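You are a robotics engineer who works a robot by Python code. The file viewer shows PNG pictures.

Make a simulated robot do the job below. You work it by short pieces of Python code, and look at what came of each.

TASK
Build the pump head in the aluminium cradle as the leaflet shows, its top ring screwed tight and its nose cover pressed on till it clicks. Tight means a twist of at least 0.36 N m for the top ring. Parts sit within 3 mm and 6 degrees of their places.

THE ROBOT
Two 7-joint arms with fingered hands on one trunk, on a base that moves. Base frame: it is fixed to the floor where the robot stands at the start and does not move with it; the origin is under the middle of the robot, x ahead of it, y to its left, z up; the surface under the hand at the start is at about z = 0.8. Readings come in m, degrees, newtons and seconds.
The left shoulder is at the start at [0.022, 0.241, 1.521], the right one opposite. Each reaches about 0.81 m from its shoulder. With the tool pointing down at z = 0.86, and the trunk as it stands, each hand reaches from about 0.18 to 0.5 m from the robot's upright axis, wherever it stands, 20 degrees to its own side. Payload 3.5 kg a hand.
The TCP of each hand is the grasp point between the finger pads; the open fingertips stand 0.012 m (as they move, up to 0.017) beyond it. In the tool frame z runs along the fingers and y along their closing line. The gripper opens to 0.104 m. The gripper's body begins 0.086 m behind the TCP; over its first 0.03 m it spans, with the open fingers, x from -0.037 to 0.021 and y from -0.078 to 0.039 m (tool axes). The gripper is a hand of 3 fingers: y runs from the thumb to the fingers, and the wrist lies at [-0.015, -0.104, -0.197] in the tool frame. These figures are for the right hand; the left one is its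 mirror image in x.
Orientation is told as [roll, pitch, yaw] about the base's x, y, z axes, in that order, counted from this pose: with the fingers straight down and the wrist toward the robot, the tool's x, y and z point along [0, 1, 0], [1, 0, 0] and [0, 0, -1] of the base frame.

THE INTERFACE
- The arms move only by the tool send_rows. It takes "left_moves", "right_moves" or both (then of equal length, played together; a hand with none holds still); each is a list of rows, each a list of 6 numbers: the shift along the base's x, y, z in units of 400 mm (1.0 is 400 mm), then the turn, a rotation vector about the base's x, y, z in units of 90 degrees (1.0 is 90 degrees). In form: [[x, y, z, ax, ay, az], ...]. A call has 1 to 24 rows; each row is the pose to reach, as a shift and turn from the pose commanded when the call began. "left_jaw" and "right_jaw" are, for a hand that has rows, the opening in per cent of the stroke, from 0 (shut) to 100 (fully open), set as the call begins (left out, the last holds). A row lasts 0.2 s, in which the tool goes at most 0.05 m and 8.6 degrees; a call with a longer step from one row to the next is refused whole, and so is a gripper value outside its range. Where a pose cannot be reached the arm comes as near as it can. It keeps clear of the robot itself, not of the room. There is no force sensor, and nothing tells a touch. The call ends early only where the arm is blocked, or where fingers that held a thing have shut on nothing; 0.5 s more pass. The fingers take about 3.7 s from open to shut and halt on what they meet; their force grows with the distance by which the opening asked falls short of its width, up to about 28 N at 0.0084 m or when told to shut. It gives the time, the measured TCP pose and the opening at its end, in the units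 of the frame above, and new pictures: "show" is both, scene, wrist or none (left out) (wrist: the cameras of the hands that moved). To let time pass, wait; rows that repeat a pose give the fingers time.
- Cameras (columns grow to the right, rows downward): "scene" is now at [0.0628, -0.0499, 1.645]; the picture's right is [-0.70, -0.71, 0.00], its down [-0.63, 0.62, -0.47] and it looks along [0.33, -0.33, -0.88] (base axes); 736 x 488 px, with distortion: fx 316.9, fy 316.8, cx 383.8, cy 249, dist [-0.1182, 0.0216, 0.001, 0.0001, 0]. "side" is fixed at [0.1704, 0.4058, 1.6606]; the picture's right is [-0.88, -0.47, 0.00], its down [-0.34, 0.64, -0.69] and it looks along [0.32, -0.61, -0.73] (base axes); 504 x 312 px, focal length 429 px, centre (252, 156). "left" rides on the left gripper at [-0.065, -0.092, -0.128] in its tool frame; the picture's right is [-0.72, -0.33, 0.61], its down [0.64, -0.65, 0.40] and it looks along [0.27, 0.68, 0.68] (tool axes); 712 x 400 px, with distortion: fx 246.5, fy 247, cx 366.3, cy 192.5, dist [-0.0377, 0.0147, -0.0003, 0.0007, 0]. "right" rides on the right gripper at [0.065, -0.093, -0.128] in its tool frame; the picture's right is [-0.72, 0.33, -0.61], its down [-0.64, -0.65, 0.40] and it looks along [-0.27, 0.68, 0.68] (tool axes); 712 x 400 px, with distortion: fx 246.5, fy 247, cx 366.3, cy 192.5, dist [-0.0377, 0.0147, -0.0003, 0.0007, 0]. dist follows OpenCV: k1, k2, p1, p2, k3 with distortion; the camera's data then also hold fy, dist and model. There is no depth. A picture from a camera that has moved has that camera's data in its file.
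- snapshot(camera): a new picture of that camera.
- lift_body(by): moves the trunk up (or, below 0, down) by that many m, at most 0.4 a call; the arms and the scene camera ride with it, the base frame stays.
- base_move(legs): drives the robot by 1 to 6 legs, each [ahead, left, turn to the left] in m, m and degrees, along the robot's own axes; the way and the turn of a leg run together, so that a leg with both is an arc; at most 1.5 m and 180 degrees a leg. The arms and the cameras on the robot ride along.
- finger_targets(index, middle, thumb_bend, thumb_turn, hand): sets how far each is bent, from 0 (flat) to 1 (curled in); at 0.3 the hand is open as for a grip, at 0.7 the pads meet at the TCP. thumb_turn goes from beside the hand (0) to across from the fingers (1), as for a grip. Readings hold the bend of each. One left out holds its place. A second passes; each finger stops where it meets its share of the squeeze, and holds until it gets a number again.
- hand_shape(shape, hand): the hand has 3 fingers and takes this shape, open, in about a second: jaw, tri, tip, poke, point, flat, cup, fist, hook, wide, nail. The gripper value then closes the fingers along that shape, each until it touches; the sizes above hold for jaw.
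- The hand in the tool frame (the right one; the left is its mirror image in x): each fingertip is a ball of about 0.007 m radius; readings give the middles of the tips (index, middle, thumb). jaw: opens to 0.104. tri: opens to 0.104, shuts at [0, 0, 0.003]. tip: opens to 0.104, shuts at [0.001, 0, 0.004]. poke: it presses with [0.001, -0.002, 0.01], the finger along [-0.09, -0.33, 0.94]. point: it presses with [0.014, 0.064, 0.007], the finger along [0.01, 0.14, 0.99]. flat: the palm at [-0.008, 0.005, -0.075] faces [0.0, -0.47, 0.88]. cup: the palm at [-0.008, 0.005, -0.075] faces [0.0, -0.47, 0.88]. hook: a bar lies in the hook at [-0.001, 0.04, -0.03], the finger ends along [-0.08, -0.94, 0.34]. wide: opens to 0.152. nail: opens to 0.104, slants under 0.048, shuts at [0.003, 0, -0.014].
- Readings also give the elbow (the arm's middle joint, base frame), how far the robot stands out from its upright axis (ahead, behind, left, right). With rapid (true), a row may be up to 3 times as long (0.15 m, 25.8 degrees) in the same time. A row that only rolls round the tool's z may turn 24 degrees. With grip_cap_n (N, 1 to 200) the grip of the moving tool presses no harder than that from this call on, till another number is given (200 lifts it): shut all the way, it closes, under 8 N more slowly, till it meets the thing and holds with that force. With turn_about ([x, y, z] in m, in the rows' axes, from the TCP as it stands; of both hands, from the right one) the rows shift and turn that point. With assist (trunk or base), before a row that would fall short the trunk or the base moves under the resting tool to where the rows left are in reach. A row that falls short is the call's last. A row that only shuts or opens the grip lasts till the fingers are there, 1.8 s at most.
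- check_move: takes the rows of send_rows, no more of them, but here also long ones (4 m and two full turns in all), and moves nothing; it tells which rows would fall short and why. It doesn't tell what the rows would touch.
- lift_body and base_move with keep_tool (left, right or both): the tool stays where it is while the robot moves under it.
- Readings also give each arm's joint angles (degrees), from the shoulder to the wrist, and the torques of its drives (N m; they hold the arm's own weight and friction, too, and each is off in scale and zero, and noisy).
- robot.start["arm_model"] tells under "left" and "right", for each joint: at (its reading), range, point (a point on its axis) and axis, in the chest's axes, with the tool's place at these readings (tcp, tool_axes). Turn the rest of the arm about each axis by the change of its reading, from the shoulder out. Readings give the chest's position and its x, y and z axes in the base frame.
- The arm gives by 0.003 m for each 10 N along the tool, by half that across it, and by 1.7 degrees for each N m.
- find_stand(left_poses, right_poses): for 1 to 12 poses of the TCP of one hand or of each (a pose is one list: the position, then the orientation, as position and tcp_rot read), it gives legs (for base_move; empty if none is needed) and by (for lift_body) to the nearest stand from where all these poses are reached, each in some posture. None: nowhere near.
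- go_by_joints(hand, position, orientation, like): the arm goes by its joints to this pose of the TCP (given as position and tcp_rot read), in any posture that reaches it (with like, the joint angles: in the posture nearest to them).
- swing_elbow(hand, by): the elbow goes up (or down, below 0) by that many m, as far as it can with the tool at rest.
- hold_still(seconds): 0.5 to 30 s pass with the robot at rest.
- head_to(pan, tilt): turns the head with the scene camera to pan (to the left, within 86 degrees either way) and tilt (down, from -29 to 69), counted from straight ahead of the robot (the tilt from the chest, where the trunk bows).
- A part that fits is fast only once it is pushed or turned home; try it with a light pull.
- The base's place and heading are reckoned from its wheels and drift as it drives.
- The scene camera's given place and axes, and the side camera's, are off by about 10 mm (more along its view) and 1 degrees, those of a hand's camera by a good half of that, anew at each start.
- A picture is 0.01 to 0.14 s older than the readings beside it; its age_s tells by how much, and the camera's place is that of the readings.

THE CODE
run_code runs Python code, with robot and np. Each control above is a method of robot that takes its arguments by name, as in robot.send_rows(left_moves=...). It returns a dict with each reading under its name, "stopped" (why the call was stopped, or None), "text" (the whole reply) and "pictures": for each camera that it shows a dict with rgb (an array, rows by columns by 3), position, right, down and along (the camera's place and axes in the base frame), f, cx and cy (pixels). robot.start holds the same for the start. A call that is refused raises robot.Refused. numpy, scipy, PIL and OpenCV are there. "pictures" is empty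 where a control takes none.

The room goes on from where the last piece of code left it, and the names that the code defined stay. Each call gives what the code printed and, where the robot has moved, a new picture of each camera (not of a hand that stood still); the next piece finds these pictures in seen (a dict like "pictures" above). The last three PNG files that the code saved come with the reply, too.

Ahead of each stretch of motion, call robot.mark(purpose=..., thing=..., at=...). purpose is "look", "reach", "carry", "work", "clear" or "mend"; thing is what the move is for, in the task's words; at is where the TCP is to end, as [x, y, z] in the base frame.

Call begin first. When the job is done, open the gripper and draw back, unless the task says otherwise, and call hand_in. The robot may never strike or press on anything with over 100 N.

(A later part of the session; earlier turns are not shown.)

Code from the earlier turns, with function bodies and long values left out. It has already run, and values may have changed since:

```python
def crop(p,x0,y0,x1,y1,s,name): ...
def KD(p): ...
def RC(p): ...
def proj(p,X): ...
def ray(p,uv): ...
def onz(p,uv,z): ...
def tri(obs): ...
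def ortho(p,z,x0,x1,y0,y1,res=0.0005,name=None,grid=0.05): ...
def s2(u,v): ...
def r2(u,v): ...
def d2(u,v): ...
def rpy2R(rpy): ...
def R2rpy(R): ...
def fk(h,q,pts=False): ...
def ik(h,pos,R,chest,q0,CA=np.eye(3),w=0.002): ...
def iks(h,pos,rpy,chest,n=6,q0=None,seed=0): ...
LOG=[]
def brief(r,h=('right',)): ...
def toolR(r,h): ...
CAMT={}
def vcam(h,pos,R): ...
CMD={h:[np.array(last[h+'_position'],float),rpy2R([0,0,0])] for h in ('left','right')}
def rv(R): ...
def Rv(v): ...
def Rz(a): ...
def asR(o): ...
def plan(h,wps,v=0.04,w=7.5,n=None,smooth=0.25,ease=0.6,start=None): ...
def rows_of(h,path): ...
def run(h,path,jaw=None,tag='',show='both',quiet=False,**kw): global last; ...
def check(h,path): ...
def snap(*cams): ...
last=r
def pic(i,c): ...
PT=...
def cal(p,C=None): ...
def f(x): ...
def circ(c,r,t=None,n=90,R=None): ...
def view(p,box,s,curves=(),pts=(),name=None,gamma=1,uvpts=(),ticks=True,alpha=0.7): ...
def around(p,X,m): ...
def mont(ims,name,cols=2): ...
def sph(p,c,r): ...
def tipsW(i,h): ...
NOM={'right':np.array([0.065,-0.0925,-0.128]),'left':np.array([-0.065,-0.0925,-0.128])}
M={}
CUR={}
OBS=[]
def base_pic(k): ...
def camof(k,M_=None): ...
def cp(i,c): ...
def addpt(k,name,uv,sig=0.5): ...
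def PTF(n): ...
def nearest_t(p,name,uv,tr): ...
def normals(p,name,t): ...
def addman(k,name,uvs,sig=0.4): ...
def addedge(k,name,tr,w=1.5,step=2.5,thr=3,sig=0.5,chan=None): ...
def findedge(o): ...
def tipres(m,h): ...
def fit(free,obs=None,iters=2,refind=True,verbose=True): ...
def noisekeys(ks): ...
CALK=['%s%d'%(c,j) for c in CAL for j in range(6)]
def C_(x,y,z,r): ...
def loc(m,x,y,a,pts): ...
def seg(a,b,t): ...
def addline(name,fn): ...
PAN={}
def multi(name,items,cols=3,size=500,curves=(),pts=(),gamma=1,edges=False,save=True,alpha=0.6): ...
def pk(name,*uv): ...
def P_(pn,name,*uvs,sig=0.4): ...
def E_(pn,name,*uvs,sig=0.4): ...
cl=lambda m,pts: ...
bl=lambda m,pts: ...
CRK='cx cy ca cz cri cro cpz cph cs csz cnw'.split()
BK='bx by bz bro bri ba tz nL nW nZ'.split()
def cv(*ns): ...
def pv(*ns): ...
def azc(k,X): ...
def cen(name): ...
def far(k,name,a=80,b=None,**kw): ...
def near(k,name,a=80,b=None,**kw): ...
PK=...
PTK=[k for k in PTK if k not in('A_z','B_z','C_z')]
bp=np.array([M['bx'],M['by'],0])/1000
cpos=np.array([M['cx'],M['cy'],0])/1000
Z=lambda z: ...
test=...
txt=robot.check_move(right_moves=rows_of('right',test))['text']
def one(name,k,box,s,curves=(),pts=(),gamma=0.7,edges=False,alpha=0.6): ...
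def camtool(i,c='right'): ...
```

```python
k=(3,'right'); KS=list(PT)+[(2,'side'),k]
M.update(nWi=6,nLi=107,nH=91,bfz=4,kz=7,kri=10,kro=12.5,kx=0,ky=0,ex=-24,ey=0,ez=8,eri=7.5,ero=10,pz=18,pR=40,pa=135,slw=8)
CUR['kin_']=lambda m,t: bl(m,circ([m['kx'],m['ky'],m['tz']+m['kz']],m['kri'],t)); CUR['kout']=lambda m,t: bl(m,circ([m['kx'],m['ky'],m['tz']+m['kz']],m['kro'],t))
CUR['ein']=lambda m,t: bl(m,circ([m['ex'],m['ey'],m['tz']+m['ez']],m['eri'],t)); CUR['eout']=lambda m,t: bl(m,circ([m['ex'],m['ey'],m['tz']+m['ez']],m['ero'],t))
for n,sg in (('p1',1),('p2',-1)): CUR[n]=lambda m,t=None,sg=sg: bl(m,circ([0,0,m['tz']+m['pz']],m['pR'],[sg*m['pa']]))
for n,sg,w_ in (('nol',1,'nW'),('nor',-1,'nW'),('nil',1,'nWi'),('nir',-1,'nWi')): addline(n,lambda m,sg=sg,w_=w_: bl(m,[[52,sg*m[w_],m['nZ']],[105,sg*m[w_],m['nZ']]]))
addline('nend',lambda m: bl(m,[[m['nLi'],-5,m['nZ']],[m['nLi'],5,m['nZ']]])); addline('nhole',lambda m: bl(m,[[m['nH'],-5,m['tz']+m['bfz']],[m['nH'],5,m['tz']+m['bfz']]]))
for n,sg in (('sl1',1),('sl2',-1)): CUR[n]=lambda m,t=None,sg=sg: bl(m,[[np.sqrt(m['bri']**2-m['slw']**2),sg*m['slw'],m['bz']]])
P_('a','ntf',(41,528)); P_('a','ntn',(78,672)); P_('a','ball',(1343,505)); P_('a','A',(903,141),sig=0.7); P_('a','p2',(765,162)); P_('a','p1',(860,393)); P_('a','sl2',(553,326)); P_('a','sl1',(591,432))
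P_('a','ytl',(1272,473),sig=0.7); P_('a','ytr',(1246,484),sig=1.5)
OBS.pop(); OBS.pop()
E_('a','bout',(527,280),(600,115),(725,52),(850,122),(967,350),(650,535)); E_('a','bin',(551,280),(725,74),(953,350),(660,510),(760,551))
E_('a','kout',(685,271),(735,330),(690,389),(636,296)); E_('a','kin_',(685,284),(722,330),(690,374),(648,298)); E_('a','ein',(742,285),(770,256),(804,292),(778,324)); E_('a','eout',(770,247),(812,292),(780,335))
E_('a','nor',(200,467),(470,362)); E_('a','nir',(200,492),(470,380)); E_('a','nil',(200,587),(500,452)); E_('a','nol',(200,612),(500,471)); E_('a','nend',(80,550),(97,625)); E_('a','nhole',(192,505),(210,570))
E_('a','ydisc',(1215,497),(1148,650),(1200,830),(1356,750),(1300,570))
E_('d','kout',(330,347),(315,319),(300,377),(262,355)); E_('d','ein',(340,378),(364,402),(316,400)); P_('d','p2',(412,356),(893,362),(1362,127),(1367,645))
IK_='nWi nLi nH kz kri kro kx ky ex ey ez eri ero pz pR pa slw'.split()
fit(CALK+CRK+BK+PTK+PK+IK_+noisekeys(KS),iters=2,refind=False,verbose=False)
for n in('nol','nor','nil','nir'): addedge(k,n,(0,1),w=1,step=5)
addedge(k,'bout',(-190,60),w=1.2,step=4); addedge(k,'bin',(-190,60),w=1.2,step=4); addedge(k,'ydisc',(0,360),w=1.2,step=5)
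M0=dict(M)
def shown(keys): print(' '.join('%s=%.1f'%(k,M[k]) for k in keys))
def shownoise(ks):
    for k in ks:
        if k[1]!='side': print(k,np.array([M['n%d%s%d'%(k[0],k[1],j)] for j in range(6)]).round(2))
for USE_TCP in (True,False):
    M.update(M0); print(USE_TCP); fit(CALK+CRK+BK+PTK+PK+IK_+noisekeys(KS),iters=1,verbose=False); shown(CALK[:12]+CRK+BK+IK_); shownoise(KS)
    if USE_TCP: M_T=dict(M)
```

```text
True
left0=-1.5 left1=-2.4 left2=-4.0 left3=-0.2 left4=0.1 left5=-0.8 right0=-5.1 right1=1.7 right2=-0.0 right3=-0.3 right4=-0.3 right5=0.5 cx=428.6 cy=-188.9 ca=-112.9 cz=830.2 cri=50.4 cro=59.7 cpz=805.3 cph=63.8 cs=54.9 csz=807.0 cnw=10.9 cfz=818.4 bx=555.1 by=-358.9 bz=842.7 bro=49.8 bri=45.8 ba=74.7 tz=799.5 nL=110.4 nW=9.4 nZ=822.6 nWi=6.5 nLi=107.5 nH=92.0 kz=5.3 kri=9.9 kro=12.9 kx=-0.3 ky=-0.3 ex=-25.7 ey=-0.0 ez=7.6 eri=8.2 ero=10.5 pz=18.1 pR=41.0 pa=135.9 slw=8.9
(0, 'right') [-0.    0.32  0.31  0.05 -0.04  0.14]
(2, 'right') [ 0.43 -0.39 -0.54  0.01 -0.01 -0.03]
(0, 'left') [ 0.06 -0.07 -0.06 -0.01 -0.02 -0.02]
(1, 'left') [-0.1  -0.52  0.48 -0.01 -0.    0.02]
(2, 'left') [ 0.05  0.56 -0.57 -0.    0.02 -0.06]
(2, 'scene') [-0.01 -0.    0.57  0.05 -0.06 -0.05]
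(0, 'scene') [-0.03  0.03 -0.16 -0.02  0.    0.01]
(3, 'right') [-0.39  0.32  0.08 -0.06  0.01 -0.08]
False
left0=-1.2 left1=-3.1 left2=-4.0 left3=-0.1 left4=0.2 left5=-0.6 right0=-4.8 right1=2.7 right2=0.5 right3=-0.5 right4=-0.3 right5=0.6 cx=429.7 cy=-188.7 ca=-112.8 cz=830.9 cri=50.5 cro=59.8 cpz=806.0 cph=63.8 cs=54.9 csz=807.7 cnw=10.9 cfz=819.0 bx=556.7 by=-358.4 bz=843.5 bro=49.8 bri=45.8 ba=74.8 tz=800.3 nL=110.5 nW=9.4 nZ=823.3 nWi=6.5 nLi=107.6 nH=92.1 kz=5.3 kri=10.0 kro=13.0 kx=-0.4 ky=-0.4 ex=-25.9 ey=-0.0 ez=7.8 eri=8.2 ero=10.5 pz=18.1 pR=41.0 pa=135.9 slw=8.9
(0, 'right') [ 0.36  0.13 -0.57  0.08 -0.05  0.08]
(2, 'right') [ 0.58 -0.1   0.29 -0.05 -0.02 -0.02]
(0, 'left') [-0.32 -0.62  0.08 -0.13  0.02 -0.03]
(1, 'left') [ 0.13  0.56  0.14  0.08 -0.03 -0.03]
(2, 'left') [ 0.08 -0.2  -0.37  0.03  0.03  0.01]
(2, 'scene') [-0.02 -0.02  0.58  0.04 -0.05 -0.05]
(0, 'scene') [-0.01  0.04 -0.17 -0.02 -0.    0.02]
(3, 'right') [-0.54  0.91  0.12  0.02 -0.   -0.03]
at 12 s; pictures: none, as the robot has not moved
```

```python
USE_TCP=True; M.update(M_T)
g=np.array([0.5566,-0.3585,0.8325])
run('right',plan('right',[(g,-70)],v=0.018),tag='at body',show='wrist')
def hold(h,n=1): return [(CMD[h][0].copy(),CMD[h][1].copy())]*n
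run('right',hold('right'),jaw=50,grip_cap_n=15,tag='grip body'); snap('left');
```

```text
LOG 4 at body rows 4 cmd [ 0.5566 -0.3585  0.8325] [  0.   0. -70.] err mm [ 0.1 -0.   0.7]
t=13.1 stopped=None
 right pos [0.5567, -0.3585, 0.8332] rot [0.0, -0.2, -69.9] w 0.1247 q [40.8, 23.2, -30.5, 74.5, -2.4, -95.5, 86.0]
   tips [[0.0058, 0.0693, -0.0023], [-0.0113, 0.0701, -0.0021], [0.0002, -0.0708, -0.0046]] bend [0.25, 0.24, 0.0, 1.0]
   tq [8.88, 4.96, 3.47, 5.36, -0.74, 0.15, -0.17]
 chest [0.0366, -0.0004, 1.24] base [-0.0013, 0.0015, -0.1]
LOG 5 grip body rows 1 cmd [ 0.5566 -0.3585  0.8325] [  0.   0. -70.] err mm [ 1.1 -0.4  1.5]
t=14.4 stopped=None
 right pos [0.5577, -0.3589, 0.834] rot [0.2, -0.4, -70.0] w 0.0962 q [40.8, 23.3, -30.4, 74.7, -2.5, -95.5, 86.0]
   tips [[0.0056, 0.0584, 0.0039], [-0.0119, 0.0529, 0.004], [0.0004, -0.0582, 0.002]] bend [0.3, 0.34, 0.33, 0.98]
   tq [7.93, 4.57, 2.83, 4.74, -0.29, 0.04, -0.21]
 chest [0.0365, -0.0003, 1.2401] base [-0.0013, 0.0015, -0.1]
at 14 s; pictures: scene, right, side
```

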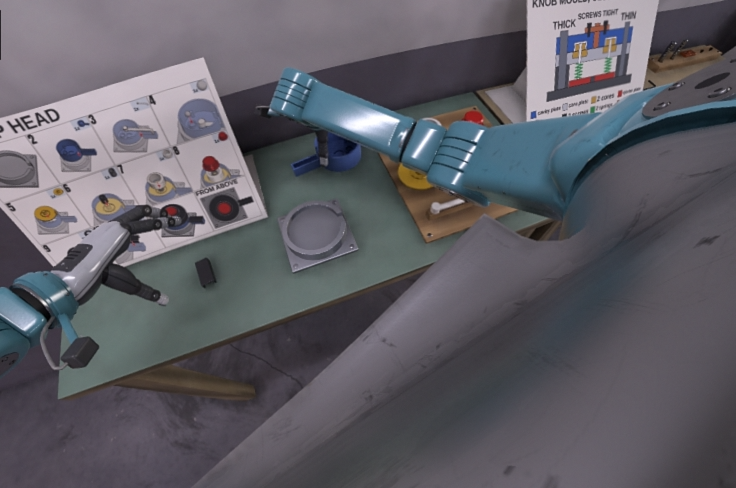

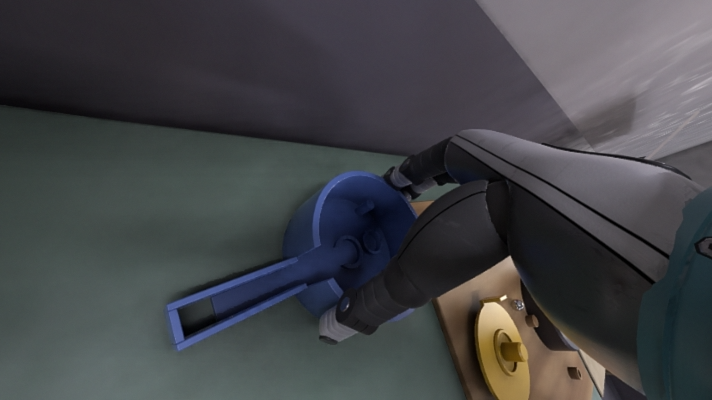

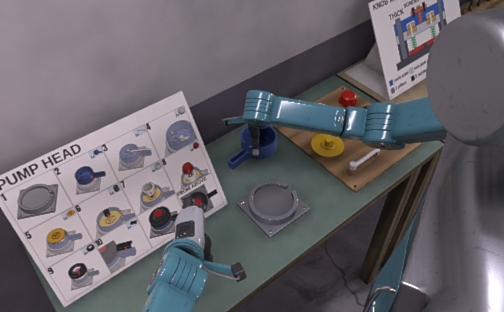

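```python
# generic movable parts: local curves (mm) + 6-dof pose with a prefix
def poseof(m,pf): return Rv(np.radians([m[pf+'rx'],m[pf+'ry'],0]))@Rz(m[pf+'a']),np.array([m[pf+'x'],m[pf+'y'],m[pf+'z']])
def W(m,pf,pts):
    R,t=poseof(m,pf); return (np.array(pts,float)@R.T+t)/1000
def inst(pf,shape,x,y,z,a=0,rx=0,ry=0):
    M.update({pf+'x':x,pf+'y':y,pf+'z':z,pf+'a':a,pf+'rx':rx,pf+'ry':ry})
    for n,(kind,fn) in shape.items():
        if kind=='c': CUR[pf+n]=lambda m,t,fn=fn: W(m,pf,circ(fn(m)[:3],fn(m)[3],t))
        elif kind=='l': addline(pf+n,lambda m,fn=fn: W(m,pf,fn(m)))
        else: CUR[pf+n]=lambda m,t=None,fn=fn: W(m,pf,[fn(m)])
    return [pf+s for s in('x','y','z','a','rx','ry')]
bH=lambda m:m['bz']-m['tz']; nH_=lambda m:m['nZ']-m['tz']
BODY=dict(out=('c',lambda m:(0,0,bH(m),m['bro'])),inn=('c',lambda m:(0,0,bH(m),m['bri'])),bot=('c',lambda m:(0,0,0,m['bro'])),
 kout=('c',lambda m:(0,0,m['kz'],m['kro'])),kin=('c',lambda m:(0,0,m['kz'],m['kri'])),ein=('c',lambda m:(m['ex'],0,m['ez'],m['eri'])),eout=('c',lambda m:(m['ex'],0,m['ez'],m['ero'])),
 nol=('l',lambda m:[[53,m['nW'],nH_(m)],[105,m['nW'],nH_(m)]]),nor=('l',lambda m:[[53,-m['nW'],nH_(m)],[105,-m['nW'],nH_(m)]]),
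 nil=('l',lambda m:[[53,m['nWi'],nH_(m)],[105,m['nWi'],nH_(m)]]),nir=('l',lambda m:[[53,-m['nWi'],nH_(m)],[105,-m['nWi'],nH_(m)]]),
 nend=('l',lambda m:[[m['nLi'],-5,nH_(m)],[m['nLi'],5,nH_(m)]]),nhole=('l',lambda m:[[m['nH'],-5,m['bfz']],[m['nH'],5,m['bfz']]]),
 ntf=('p',lambda m:[m['nL'],-m['nW'],nH_(m)]),ntn=('p',lambda m:[m['nL'],m['nW'],nH_(m)]),
 sl1=('p',lambda m:[np.sqrt(m['bri']**2-m['slw']**2),m['slw'],bH(m)]),sl2=('p',lambda m:[np.sqrt(m['bri']**2-m['slw']**2),-m['slw'],bH(m)]))
def allc(pf,shape,only=None): return cv(*[pf+n for n,(kd,_) in shape.items() if kd!='p' and (only is None or n in only)])
K5=inst('B5',BODY,M['bx'],M['by'],M['tz'],M['ba'])
multi('a',[((4,'right'),(295,260),140),((5,'right'),(295,260),140)],cols=2,size=840,curves=allc('B5',BODY),gamma=0.55,alpha=0.4)
T_=tipsW(5,'right')
multi('b',[((5,'left'),[0.555,-0.34,0.84],50),((5,'right'),(400,185),40)],cols=2,size=700,curves=allc('B5',BODY,['out','bot'])+[sph(cp(5,'left'),t,0.007) for t in T_],gamma=0.6,alpha=0.4)
camtool(4);camtool(5)
```

```text
4 right [ 1.5  0.2 -0.3] [ 0.04  0.08 -0.02]
5 right [ 0.6 -0.4 -1.4] [-0.1  -0.02 -0.05]
at 14 s; pictures: a.png, b.png
```

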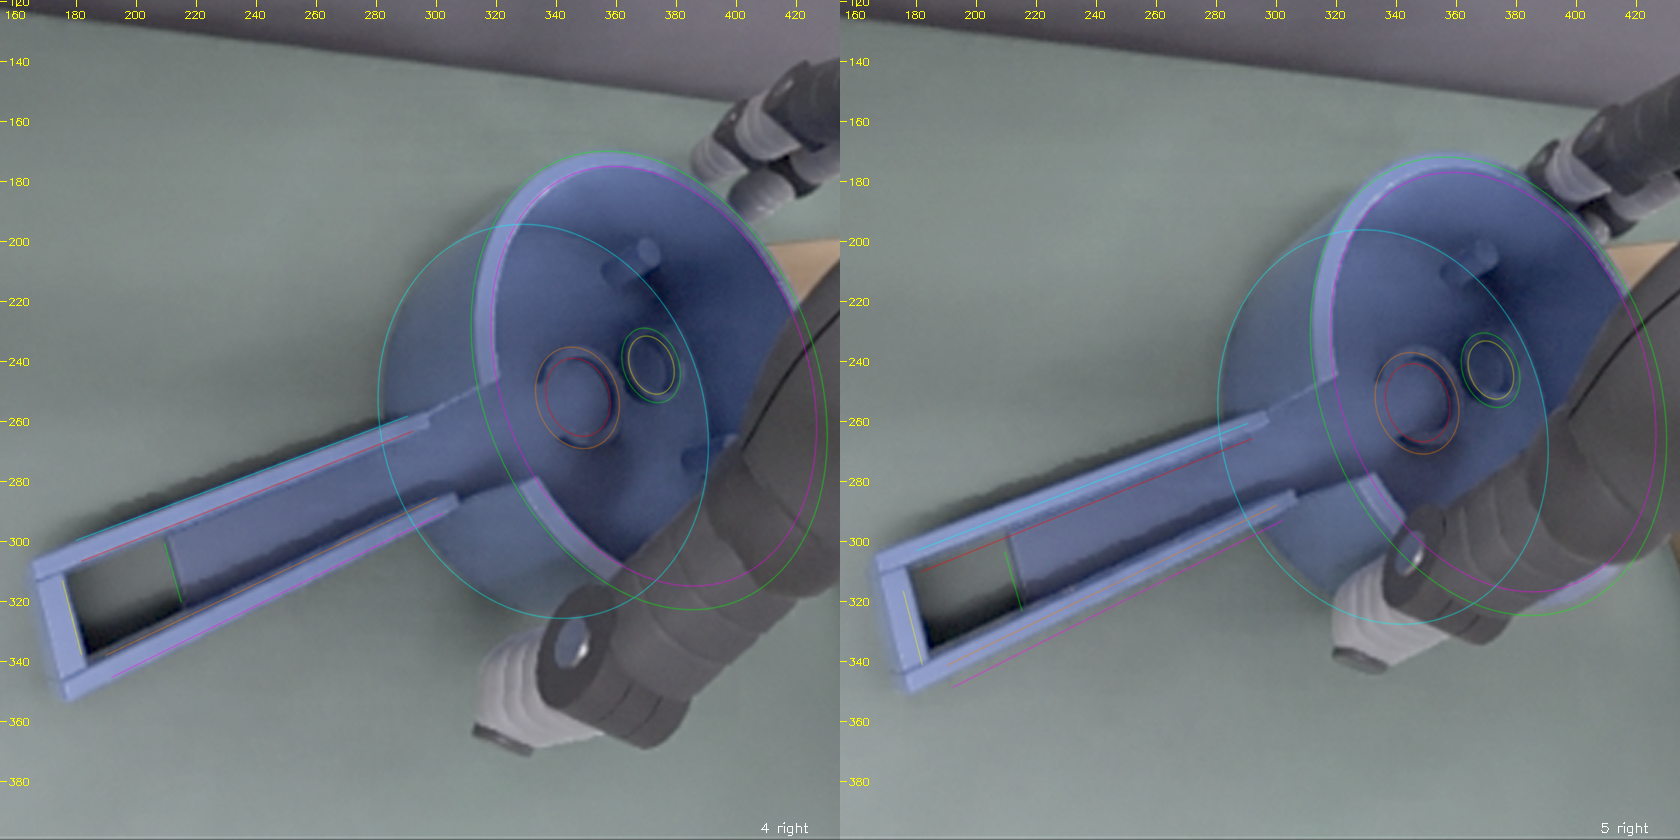

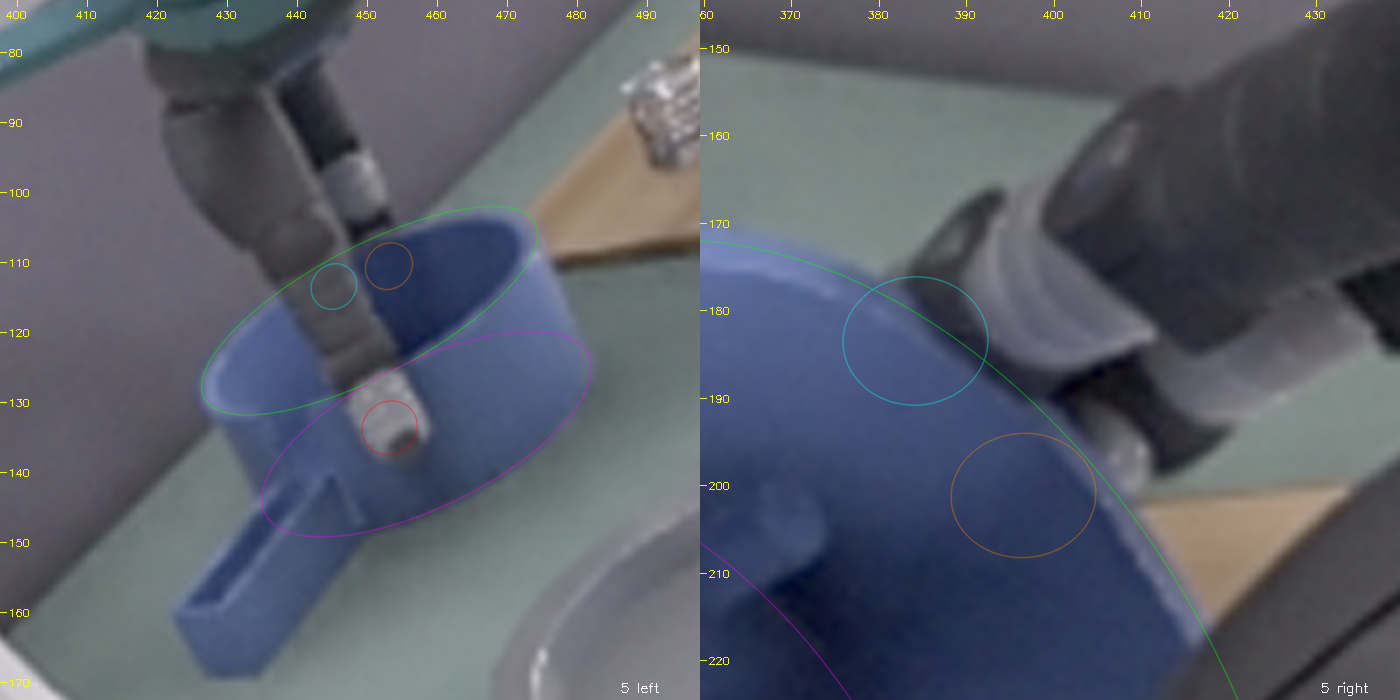

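```python
r=robot.snapshot(camera='right'); print(r['text']); print(r.keys())
print(LOG[5][1]['text'])
print(open('now.json').read()[:1500])
p=r['pictures']['right']
mont([view(p,(350,140,440,230),8,gamma=0.6),view(pic(5,'right'),(350,140,440,230),8,gamma=0.6)],'a.png')
```

```text
taken
dict_keys(['stopped', 'text', 'taken', 'pictures'])
time_s: 14.4
left_position: [0.4741, 0.0301, 0.9391]
left_tcp_rot: [-12.1, -20.0, -48.0]
left_grip_width: 0.1033
left_shape: jaw
left_bend: [0.3, 0.3, 0.3, 0.97]
left_fingertips: [[-0.0062, 0.058, 0.0028], [0.0115, 0.0595, 0.0047], [-0.0003, -0.059, 0.0018]]
left_joint angles: [81.4, 42.9, -102.1, 108.2, 43.5, -17.2, 46.4]
left_joint torques: [11.04, 0.33, 8.84, 2.07, -0.08, 0.57, 0.07]
left_elbow: [0.2859, 0.423, 1.174]
right_position: [0.5577, -0.3589, 0.834]
right_tcp_rot: [0.2, -0.4, -70.0]
right_grip_width: 0.0962
right_shape: wide
right_bend: [0.3, 0.34, 0.33, 0.98]
right_fingertips: [[0.0056, 0.0584, 0.0039], [-0.0119, 0.0529, 0.004], [0.0004, -0.0582, 0.002]]
right_joint angles: [40.8, 23.3, -30.4, 74.7, -2.5, -95.5, 86.0]
right_joint torques: [7.93, 4.57, 2.83, 4.74, -0.29, 0.04, -0.21]
right_elbow: [0.2372, -0.3462, 1.0229]
right joints allow a turn about the tool's z of: [50.0, -140.0]
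trunk travel left (down, up): [-0.334, 0.42]
robot x, y, heading: [-0.0013, 0.0015, -0.1]
stands out: [0.597, 0.24, 0.493, 0.436]
chest position: [0.0365, -0.0003, 1.2401]
chest axes: [[0.9949, 0.0, -0.1013], [0.0, 1.0, -0.0001], [0.1013, 0.0001, 0.9949]]
head pan, tilt: [-44.5, 62.1]
{"scene": "pics/033_scene", "right": "pics/033_right", "left": "pics/033_left", "side": "pics/033_side"}
at 14 s; pictures: a.png
```

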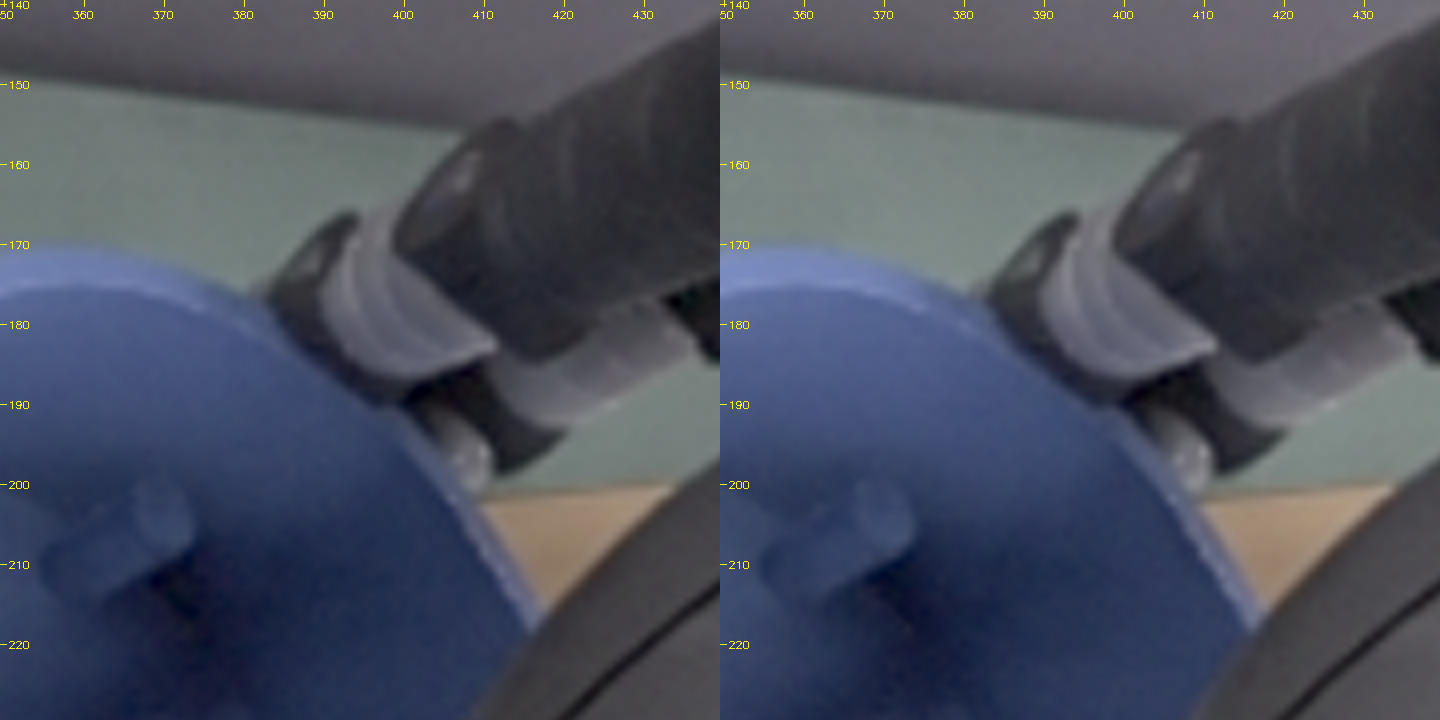

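```python
cpos=np.array([M['cx'],M['cy'],0])/1000
robot.mark(purpose='carry',thing='blue pump body',at=list(cpos+Z(0.852)))
run('right',plan('right',[(g+Z(0.02),-70,0.012),(g+[-0.004,0.005,0.052],-68)],v=0.025),tag='lift body'); snap('left')
def follow(pf_from,i_from,i_to,h='right'):
    R,t=poseof(M,pf_from); a,b=LOG[i_from][1],LOG[i_to][1]
    D=toolR(b,h)@toolR(a,h).T; t2=D@(t-np.array(a[h+'_position'])*1000)+np.array(b[h+'_position'])*1000; R2=D@R
    zz=R2[:,2]; tilt=np.cross([0,0,1],zz); Ry=Rv(tilt).T@R2
    return (*t2,np.degrees(np.arctan2(Ry[1,0],Ry[0,0])),*np.degrees(tilt[:2]))
K6=inst('B6',BODY,*follow('B5',4,6))
multi('a',[((6,'right'),(295,260),140),((6,'left'),[0.555,-0.34,0.88],50)],cols=2,size=840,curves=allc('B6',BODY),gamma=0.55,alpha=0.4)
```

```text
LOG 6 lift body rows 4 cmd [ 0.5526 -0.3535  0.8845] [  0.   0. -68.] err mm [ 1.7 -0.8  1.2]
t=15.7 stopped=None
 right pos [0.5543, -0.3543, 0.8857] rot [0.0, 0.0, -68.2] w 0.0998 q [42.2, 25.3, -28.7, 83.6, -0.7, -103.5, 81.7]
   tips [[0.006, 0.0552, 0.004], [-0.0116, 0.0529, 0.0046], [0.0004, -0.0582, 0.002]] bend [0.32, 0.35, 0.33, 0.98]
   tq [9.63, 4.44, 4.05, 5.25, -0.76, 0.06, -0.2]
 chest [0.0367, -0.0003, 1.24] base [-0.0013, 0.0015, -0.1]
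at 16 s; pictures: scene, right, side, a.png
```

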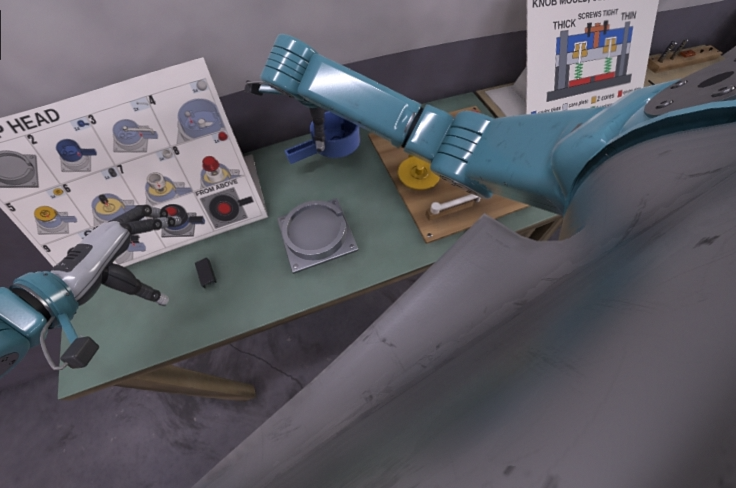

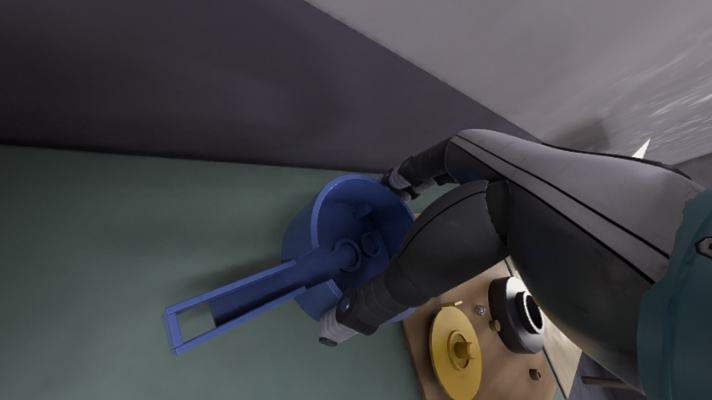

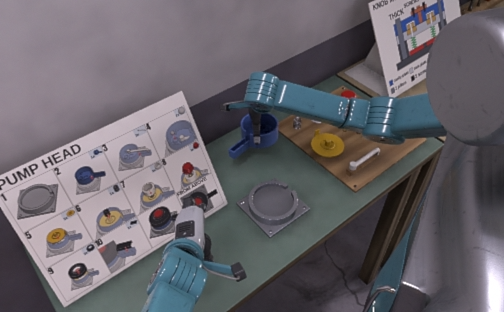

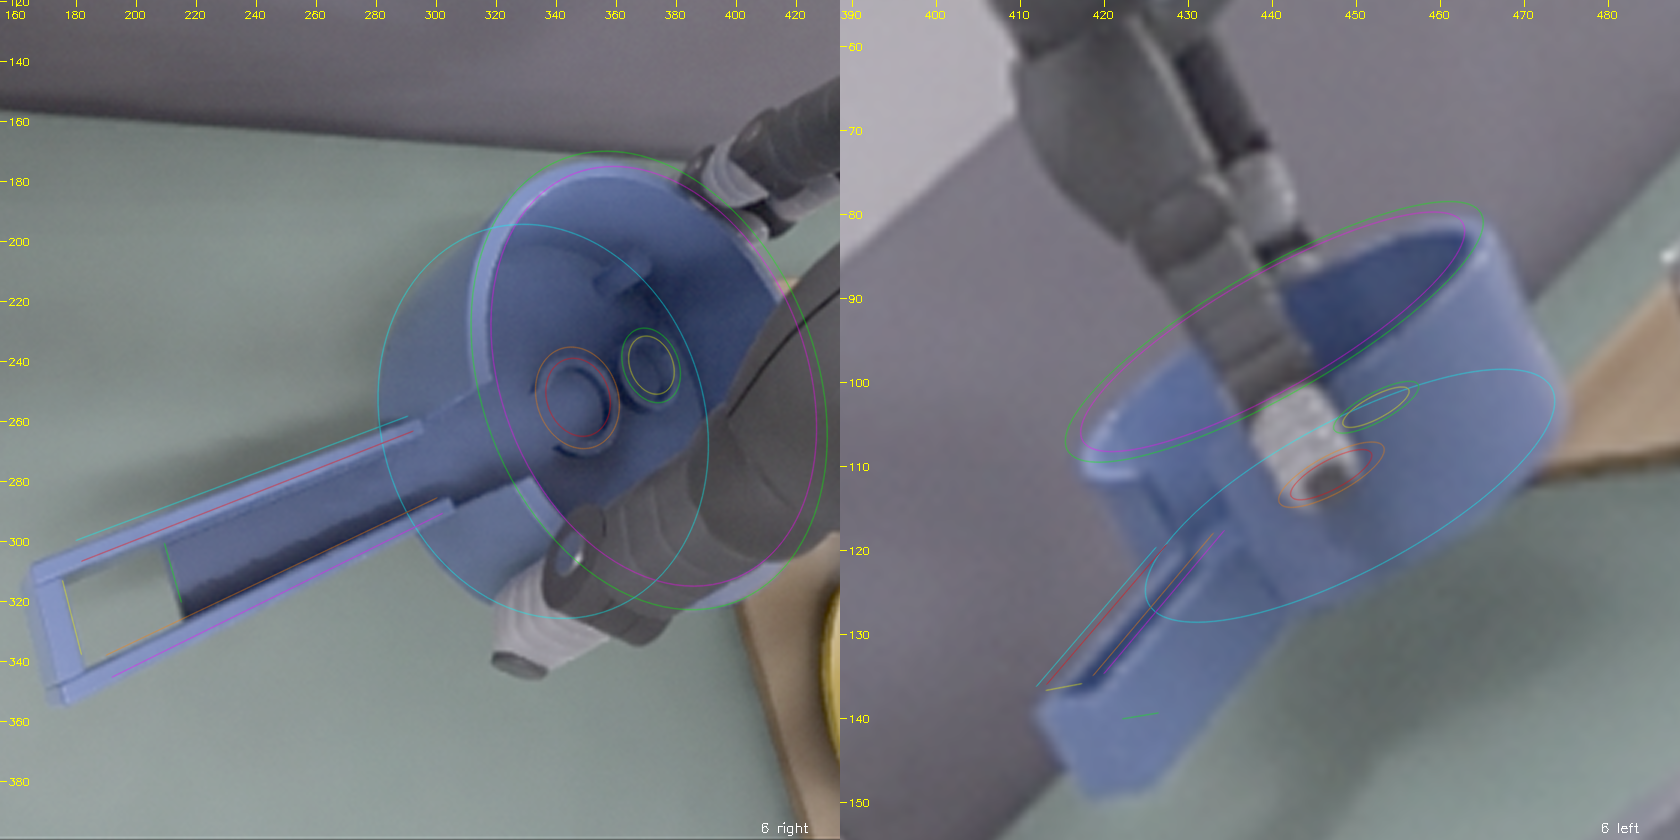

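```python
off=np.array([M['B6x'],M['B6y'],0])/1000-np.array(last['right_position'])*[1,1,0]
da=(M['ca']+360)-M['B6a']; print(off,da)
tp=cpos-Rz(da)@off+Z(0.878)
path=plan('right',[(tp,-68+da)],w=8.2)
txt=robot.check_move(right_moves=rows_of('right',path))['text']; print(len(path),txt)
if 'every row' in txt:
    run('right',path,tag='body above cradle'); snap('left')
    K7=inst('B7',BODY,*follow('B5',4,7))
    multi('a',[((7,'right'),(295,260),140),((7,'left'),[0.43,-0.19,0.85],84)],cols=2,size=840,curves=allc('B7',BODY,['out','inn','bot','nol','nor'])+cv('cin','cout'),pts=pv('nr','fr','fl','nl','snr','snl','sfr','kof','kon'),gamma=0.6,alpha=0.4)
```

```text
[-0.0016 -0.0003  0.    ] 170.69833886355187
22 every row is in reach
right fingertips at the last pose, as now bent (base frame): [[0.409, -0.136, 0.874], [0.426, -0.135, 0.874], [0.44, -0.246, 0.876]]
LOG 7 body above cradle rows 22 cmd [ 0.427 -0.189  0.878] [  0.    0.  102.7] err mm [ 0.5 -0.3  1.7]
t=20.6 stopped=None
 right pos [0.4275, -0.1893, 0.8797] rot [0.0, 0.3, 102.9] w 0.0998 q [46.5, 42.8, -48.3, 92.8, 90.3, -80.1, -69.0]
   tips [[0.0056, 0.0571, 0.0028], [-0.0116, 0.0529, 0.0046], [0.0004, -0.0582, 0.002]] bend [0.31, 0.35, 0.33, 0.98]
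   tq [8.43, 5.03, 5.84, 3.53, 0.63, 0.18, -0.14]
 chest [0.0367, -0.0004, 1.2399] base [-0.0013, 0.0015, -0.1]
at 21 s; pictures: scene, right, side, a.png
```

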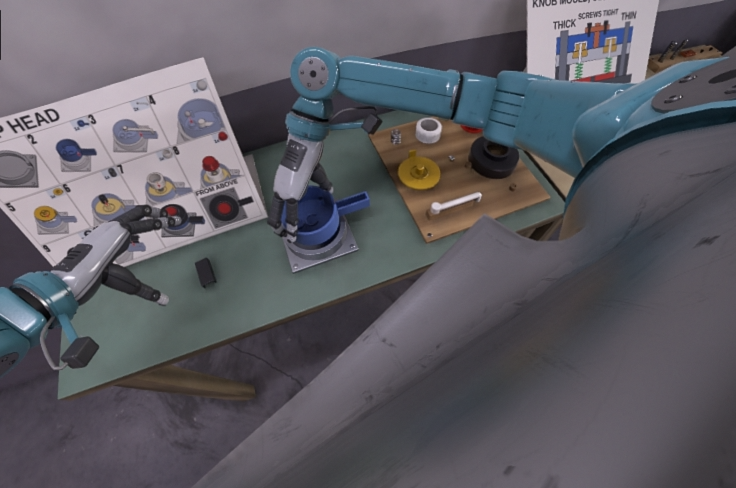

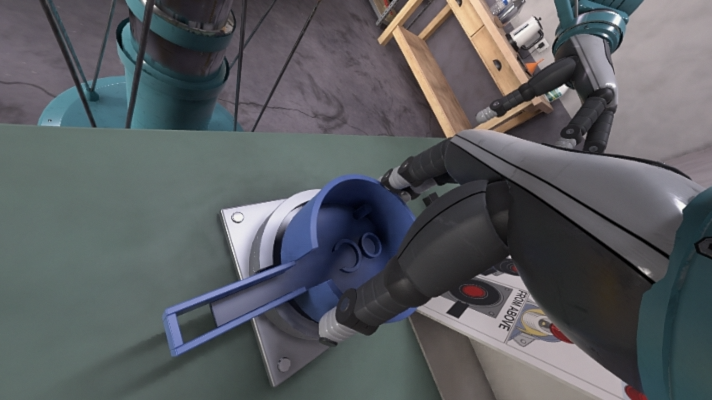

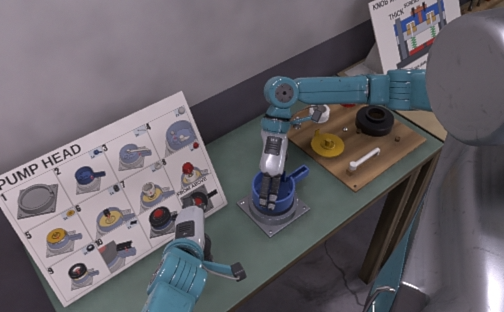

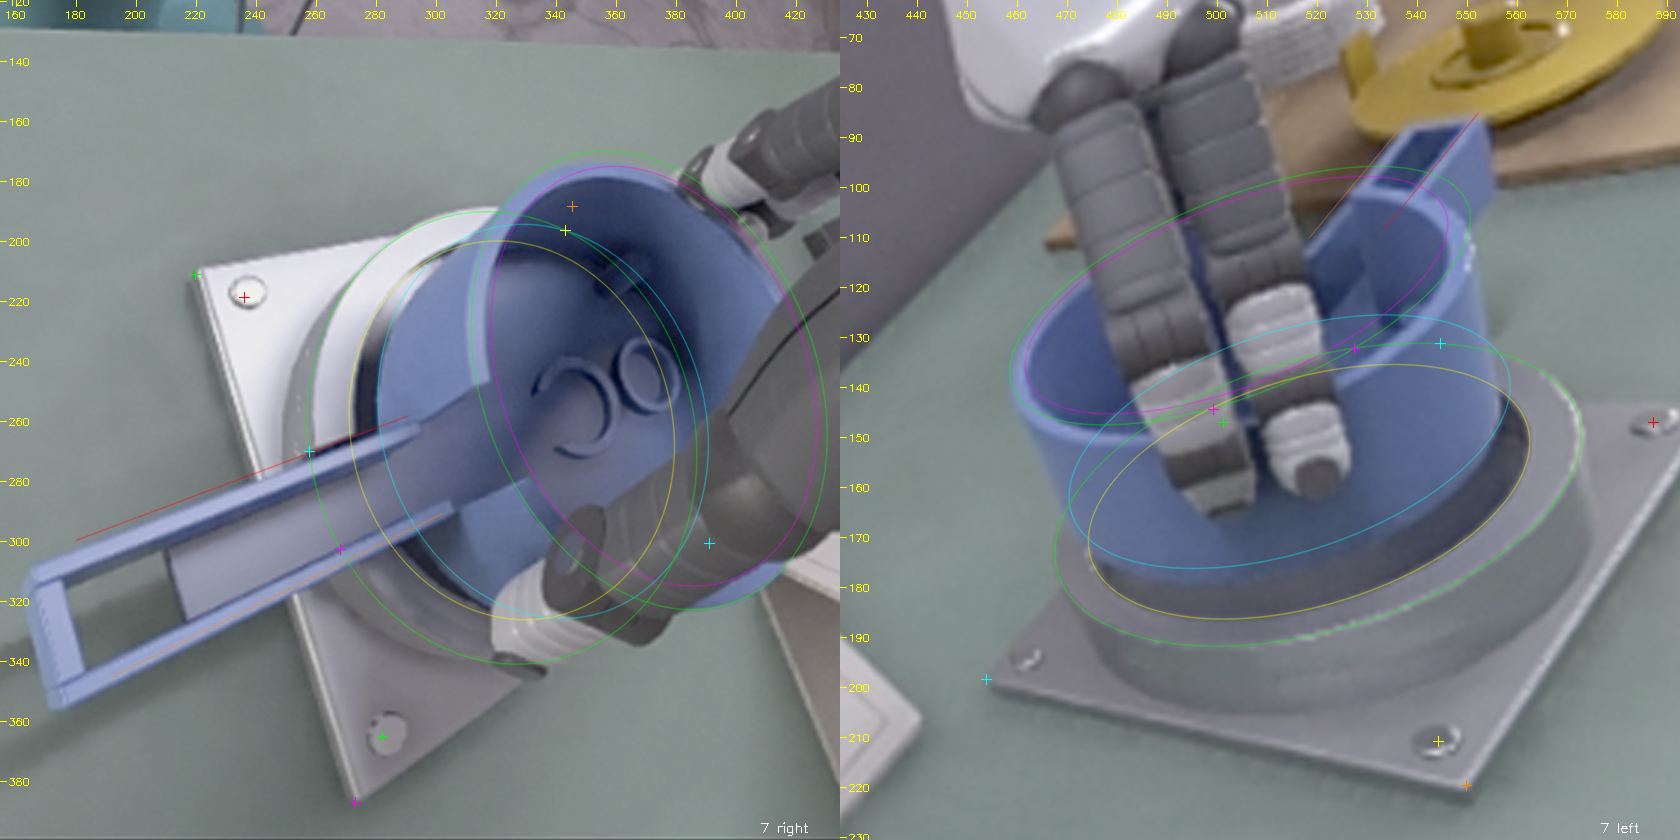

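```python
n0=len(OBS); kr,kl=(7,'right'),(7,'left')
P_('a','snr',(247,291),(1653,422)); P_('a','sfr',(387,733)); P_('a','nr',(195,270)); P_('a','fr',(357,801)); P_('a','snl',(1438,741)); P_('a','nl',(1468,792),sig=0.6); P_('a','fl',(986,680),sig=0.6); P_('a','sfl',(1024,660),sig=0.6)
E_('a','cout',(313,410),(345,290),(410,226),(480,207)); E_('a','cin',(354,410),(385,305),(440,256))
addpt(kr,'lc',(412.5,307.5),1.0)
for nm,a in(('cout',100),('cin',85)): near(kl,nm,a,w=1.5)
addedge(kl,'ydisc',(60,250),w=1.5)
n1=len(OBS)
E_('a','B7out',(468,340),(500,222),(600,158),(720,212),(740,599),(1010,385),(1040,305),(1090,445),(1440,195),(1468,240),(1420,325))
E_('a','B7inn',(486,340),(515,228),(603,177),(1447,240),(1400,200),(1030,385))
E_('a','B7bot',(377,410),(410,285),(440,568),(1130,582),(1200,587),(1330,553),(1450,490))
E_('a','B7nor',(100,537),(400,428)); E_('a','B7nir',(100,565),(400,440)); E_('a','B7nil',(100,665),(430,507)); E_('a','B7nol',(100,693),(430,523)); E_('a','B7nend',(64,590),(82,660)); E_('a','B7nhole',(167,556),(184,615))
P_('a','B7ntf',(25,566),(1485,117),sig=0.6); P_('a','B7ntn',(57,711),(1410,127),sig=0.6)
NK=noisekeys([kr,kl])
fit(K7+NK,OBS[n0:],verbose=False)
for n in('nol','nor','nil','nir'): addedge(kr,'B7'+n,(0,1),w=1,step=5)
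a=M['B7a']
addedge(kr,'B7out',(a-135,a-12),w=1.2,step=4); addedge(kr,'B7inn',(a-135,a-12),w=1.2,step=4); addedge(kr,'B7bot',(a-55,a-14),w=1.2,step=4)
addedge(kr,'cout',(a-90,a-15),w=1.2,step=4); addedge(kr,'cin',(a-65,a-15),w=1.2,step=4)
near(kl,'B7bot',70,w=1.5); far(kl,'B7out',110,-15,w=1.2); far(kl,'B7out',-60,120,w=1.2); far(kl,'B7inn',130,-15,w=1.2)
KS+=[kr,kl]
fit(CALK+CRK+BK+PTK+PK+IK_+K7+noisekeys(KS),iters=2,verbose=False); shown(CALK[:12]+CRK+BK+K7); shownoise(KS)
fit(K7+NK,OBS[n0:],iters=1)
multi('a',[((7,'right'),(295,260),140),((7,'left'),[0.43,-0.19,0.85],84)],cols=2,size=840,curves=allc('B7',BODY,['out','inn','bot','nol','nor','ein','kout'])+cv('cin','cout'),pts=pv('nr','fr','fl','nl','snr','snl','sfr','kof','kon'),gamma=0.6,alpha=0.4)
camtool(7)
```

```text
left0=-1.5 left1=-2.6 left2=-4.4 left3=-0.2 left4=0.1 left5=-0.8 right0=-5.3 right1=1.9 right2=-0.2 right3=-0.4 right4=-0.3 right5=0.5 cx=428.4 cy=-188.6 ca=-112.9 cz=830.6 cri=50.4 cro=59.7 cpz=805.7 cph=63.9 cs=54.9 csz=807.6 cnw=10.9 cfz=818.8 bx=555.0 by=-358.5 bz=843.0 bro=49.8 bri=45.8 ba=74.7 tz=799.8 nL=110.4 nW=9.3 nZ=822.9 B7x=429.9 B7y=-190.4 B7z=841.5 B7a=-112.5 B7rx=-0.8 B7ry=0.7
(0, 'right') [ 0.05  0.18  0.2   0.03 -0.03  0.14]
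(2, 'right') [ 0.52 -0.62 -0.64 -0.01  0.   -0.04]
(0, 'left') [-0.05  0.   -0.06  0.   -0.   -0.03]
(1, 'left') [-0.17 -0.56  0.43 -0.01 -0.01  0.01]
(2, 'left') [-0.01  0.4  -0.68  0.    0.02 -0.08]
(2, 'scene') [-0.02 -0.    0.57  0.05 -0.06 -0.05]
(0, 'scene') [-0.01  0.03 -0.16 -0.02  0.    0.01]
(3, 'right') [-0.17  0.34 -0.16 -0.04  0.01 -0.08]
(7, 'right') [-0.67  0.51  0.46  0.02  0.01  0.01]
(7, 'left') [ 0.1  -0.05  0.13 -0.03  0.01  0.03]
B7x=429.91(0.14) B7y=-190.37(0.13) B7z=841.51(0.15) B7a=-112.51(0.10) B7rx=-0.77(0.12) B7ry=0.70(0.17)
7ri:cout n4 -0.28/0.38 | 7ri:cin n3 0.87/0.87 | 7le:cout n59 -0.20/0.50 | 7le:cin n45 0.10/0.19 | 7le:ydisc n29 -0.09/0.10 | 7ri:B7out n5 0.18/0.62 | 7le:B7out n6 -0.51/0.51 | 7ri:B7inn n3 -0.28/0.28 | 7le:B7inn n3 0.40/0.47 | 7ri:B7bot n3 0.62/0.62 | 7le:B7bot n4 -0.19/0.93 | 7ri:B7nor n2 -0.28/0.86 | 7ri:B7nir n2 0.50/0.88 | 7ri:B7nil n2 -0.36/0.36 | 7ri:B7nol n2 0.52/0.65 | 7ri:B7nend n2 -0.07/0.07 | 7ri:B7nhole n2 0.26/0.26 | 7ri:B7nol n25 -0.09/0.14 | 7ri:B7nor n22 0.33/0.33 | 7ri:B7nil n25 0.31/0.31 | 7ri:B7nir n24 -0.26/0.26 | 7ri:B7out n12 0.16/0.25 | 7ri:B7inn n13 -0.22/0.23 | 7ri:B7bot n4 0.36/0.60 | 7ri:cout n25 0.29/0.29 | 7ri:cin n15 -0.30/0.30 | 7le:B7bot n17 0.16/0.74 | 7le:B7out n20 -0.08/0.17 | 7le:B7out n5 0.09/0.70 | 7le:B7inn n16 0.29/0.40
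7 right [-1.3  0.6  0.5] [-0.01 -0.07 -0.29]
at 21 s; pictures: a.png
```

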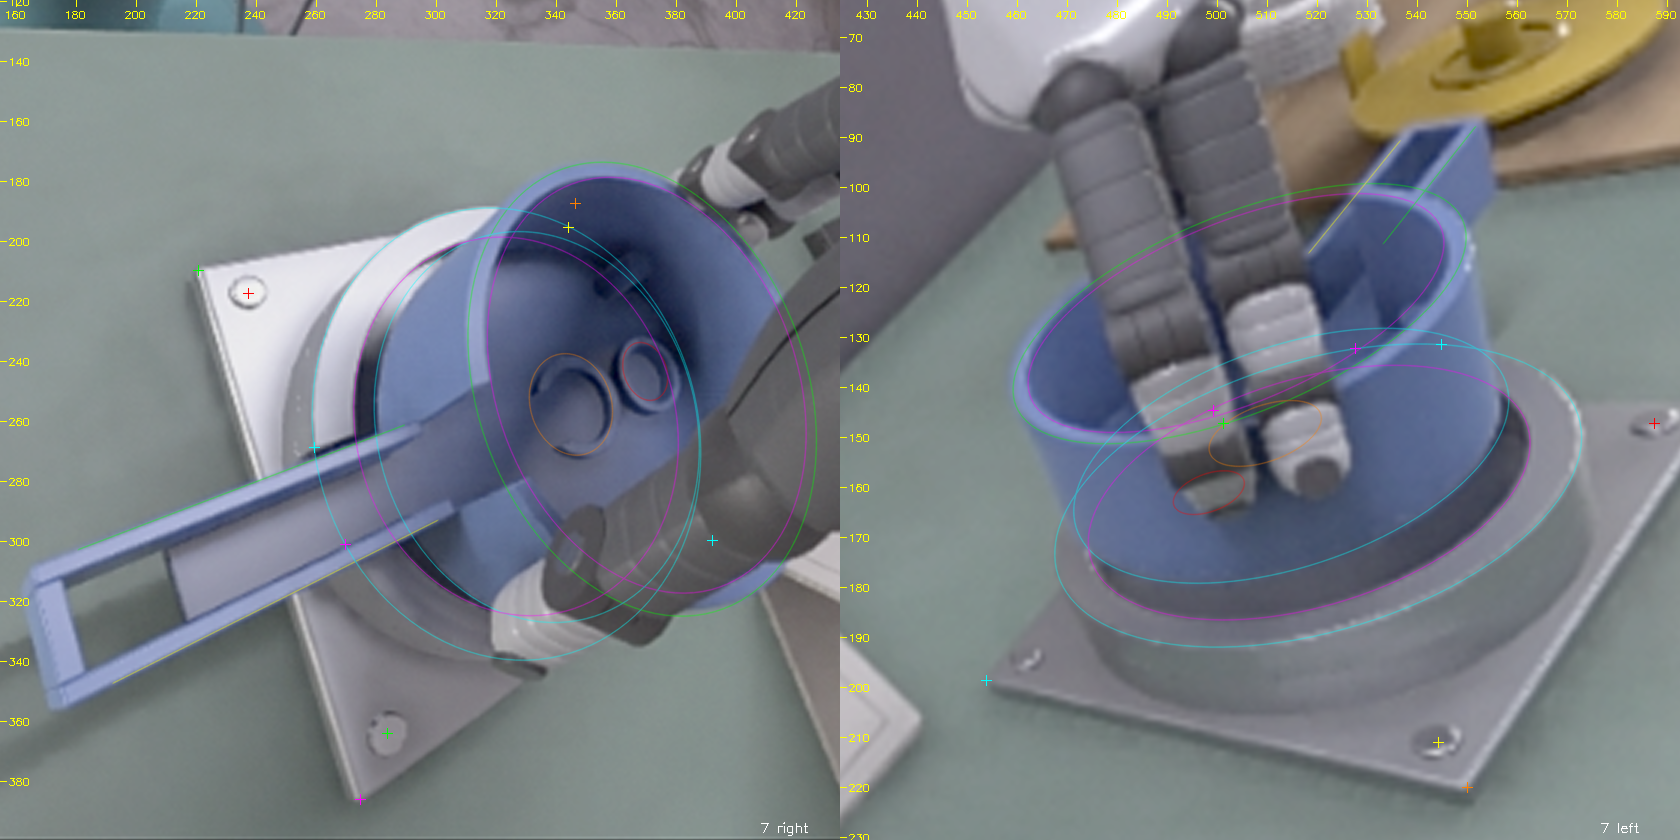

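```python
def toward(pf,x,y,z,a=None,rx=0,ry=0,h='right',tilt=True):
    R,t=poseof(M,pf); a=M[pf+'a'] if a is None else a
    D=(Rv(np.radians([rx,ry,0]))@Rz(a))@R.T if tilt else Rz(a-M[pf+'a'])
    return (D@(CMD[h][0]-t/1000)+np.array([x,y,z])/1000, D@CMD[h][1])
def reuse(obs,i_new,pf_old=None,pf_new=None,w=2.0):
    out=[]
    for o in obs:
        if o['type']!='edge': continue
        nm=o['name']
        if pf_old and nm.startswith(pf_old): nm=pf_new+nm[len(pf_old):]
        out.append(addedge((i_new,o['k'][1]),nm,o['tr'],w=w,step=o['step'],sig=o['sig'],chan=o['chan'],thr=o['thr']))
    return out
def copynoise(i_from,i_to,cams=('right','left')):
    ks=noisekeys([(i_to,c) for c in cams])
    for c in cams:
        for j in range(6): M['n%d%s%d'%(i_to,c,j)]=M.get('n%d%s%d'%(i_from,c,j),0)
    return ks
def refit(keys,obs,w=1.2):
    fit(keys,obs,iters=2,verbose=False)
    for o in obs:
        if o['type']=='edge': o['w']=w; findedge(o)
    fit(keys,obs,iters=2,verbose=False)
O7=OBS[n0:]
tp=toward('B7',M['cx'],M['cy'],833,M['ca'])
run('right',plan('right',[tp],n=2),tag='body at rim',show='wrist'); snap('left')
K8=inst('B8',BODY,*follow('B7',7,8)); NK=copynoise(7,8)
O8=reuse(O7,8,'B7','B8'); refit(K8+NK,O8); shown(K8+['cx','cy','ca']); shownoise([(8,'right'),(8,'left')])
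multi('a',[((8,'right'),(295,260),140),((8,'left'),[0.43,-0.19,0.85],84)],cols=2,size=840,curves=allc('B8',BODY,['out','inn','bot','nol','nor'])+cv('cin','cout'),pts=pv('nr','fr','fl','nl','snr','snl','sfr','kof','kon'),gamma=0.6,alpha=0.3)
```

```text
LOG 8 body at rim rows 2 cmd [ 0.425  -0.1877  0.8695] [ -0.9  -0.6 102.3] err mm [-0.5 -1.4 -0.4]
t=21.3 stopped=None
 right pos [0.4245, -0.1891, 0.8691] rot [-0.8, -0.3, 102.1] w 0.0951 q [44.7, 43.2, -48.1, 93.1, 89.9, -78.1, -69.8]
   tips [[0.0056, 0.0571, 0.0028], [-0.0116, 0.0529, 0.0046], [0.0005, -0.0581, 0.0022]] bend [0.31, 0.35, 0.33, 0.97]
   tq [7.97, 6.61, 6.21, 4.1, 0.67, 0.24, -0.21]
 chest [0.0367, -0.0004, 1.2399] base [-0.0013, 0.0015, -0.1]
B8x=430.9 B8y=-189.8 B8z=832.6 B8a=-114.1 B8rx=-0.9 B8ry=-3.0 cx=428.4 cy=-188.6 ca=-112.9
(8, 'right') [ 0.56  0.18  1.26 -0.01 -0.1   0.04]
(8, 'left') [-0.07  0.04  0.13 -0.04 -0.01  0.04]
at 21 s; pictures: scene, right, side, a.png
```

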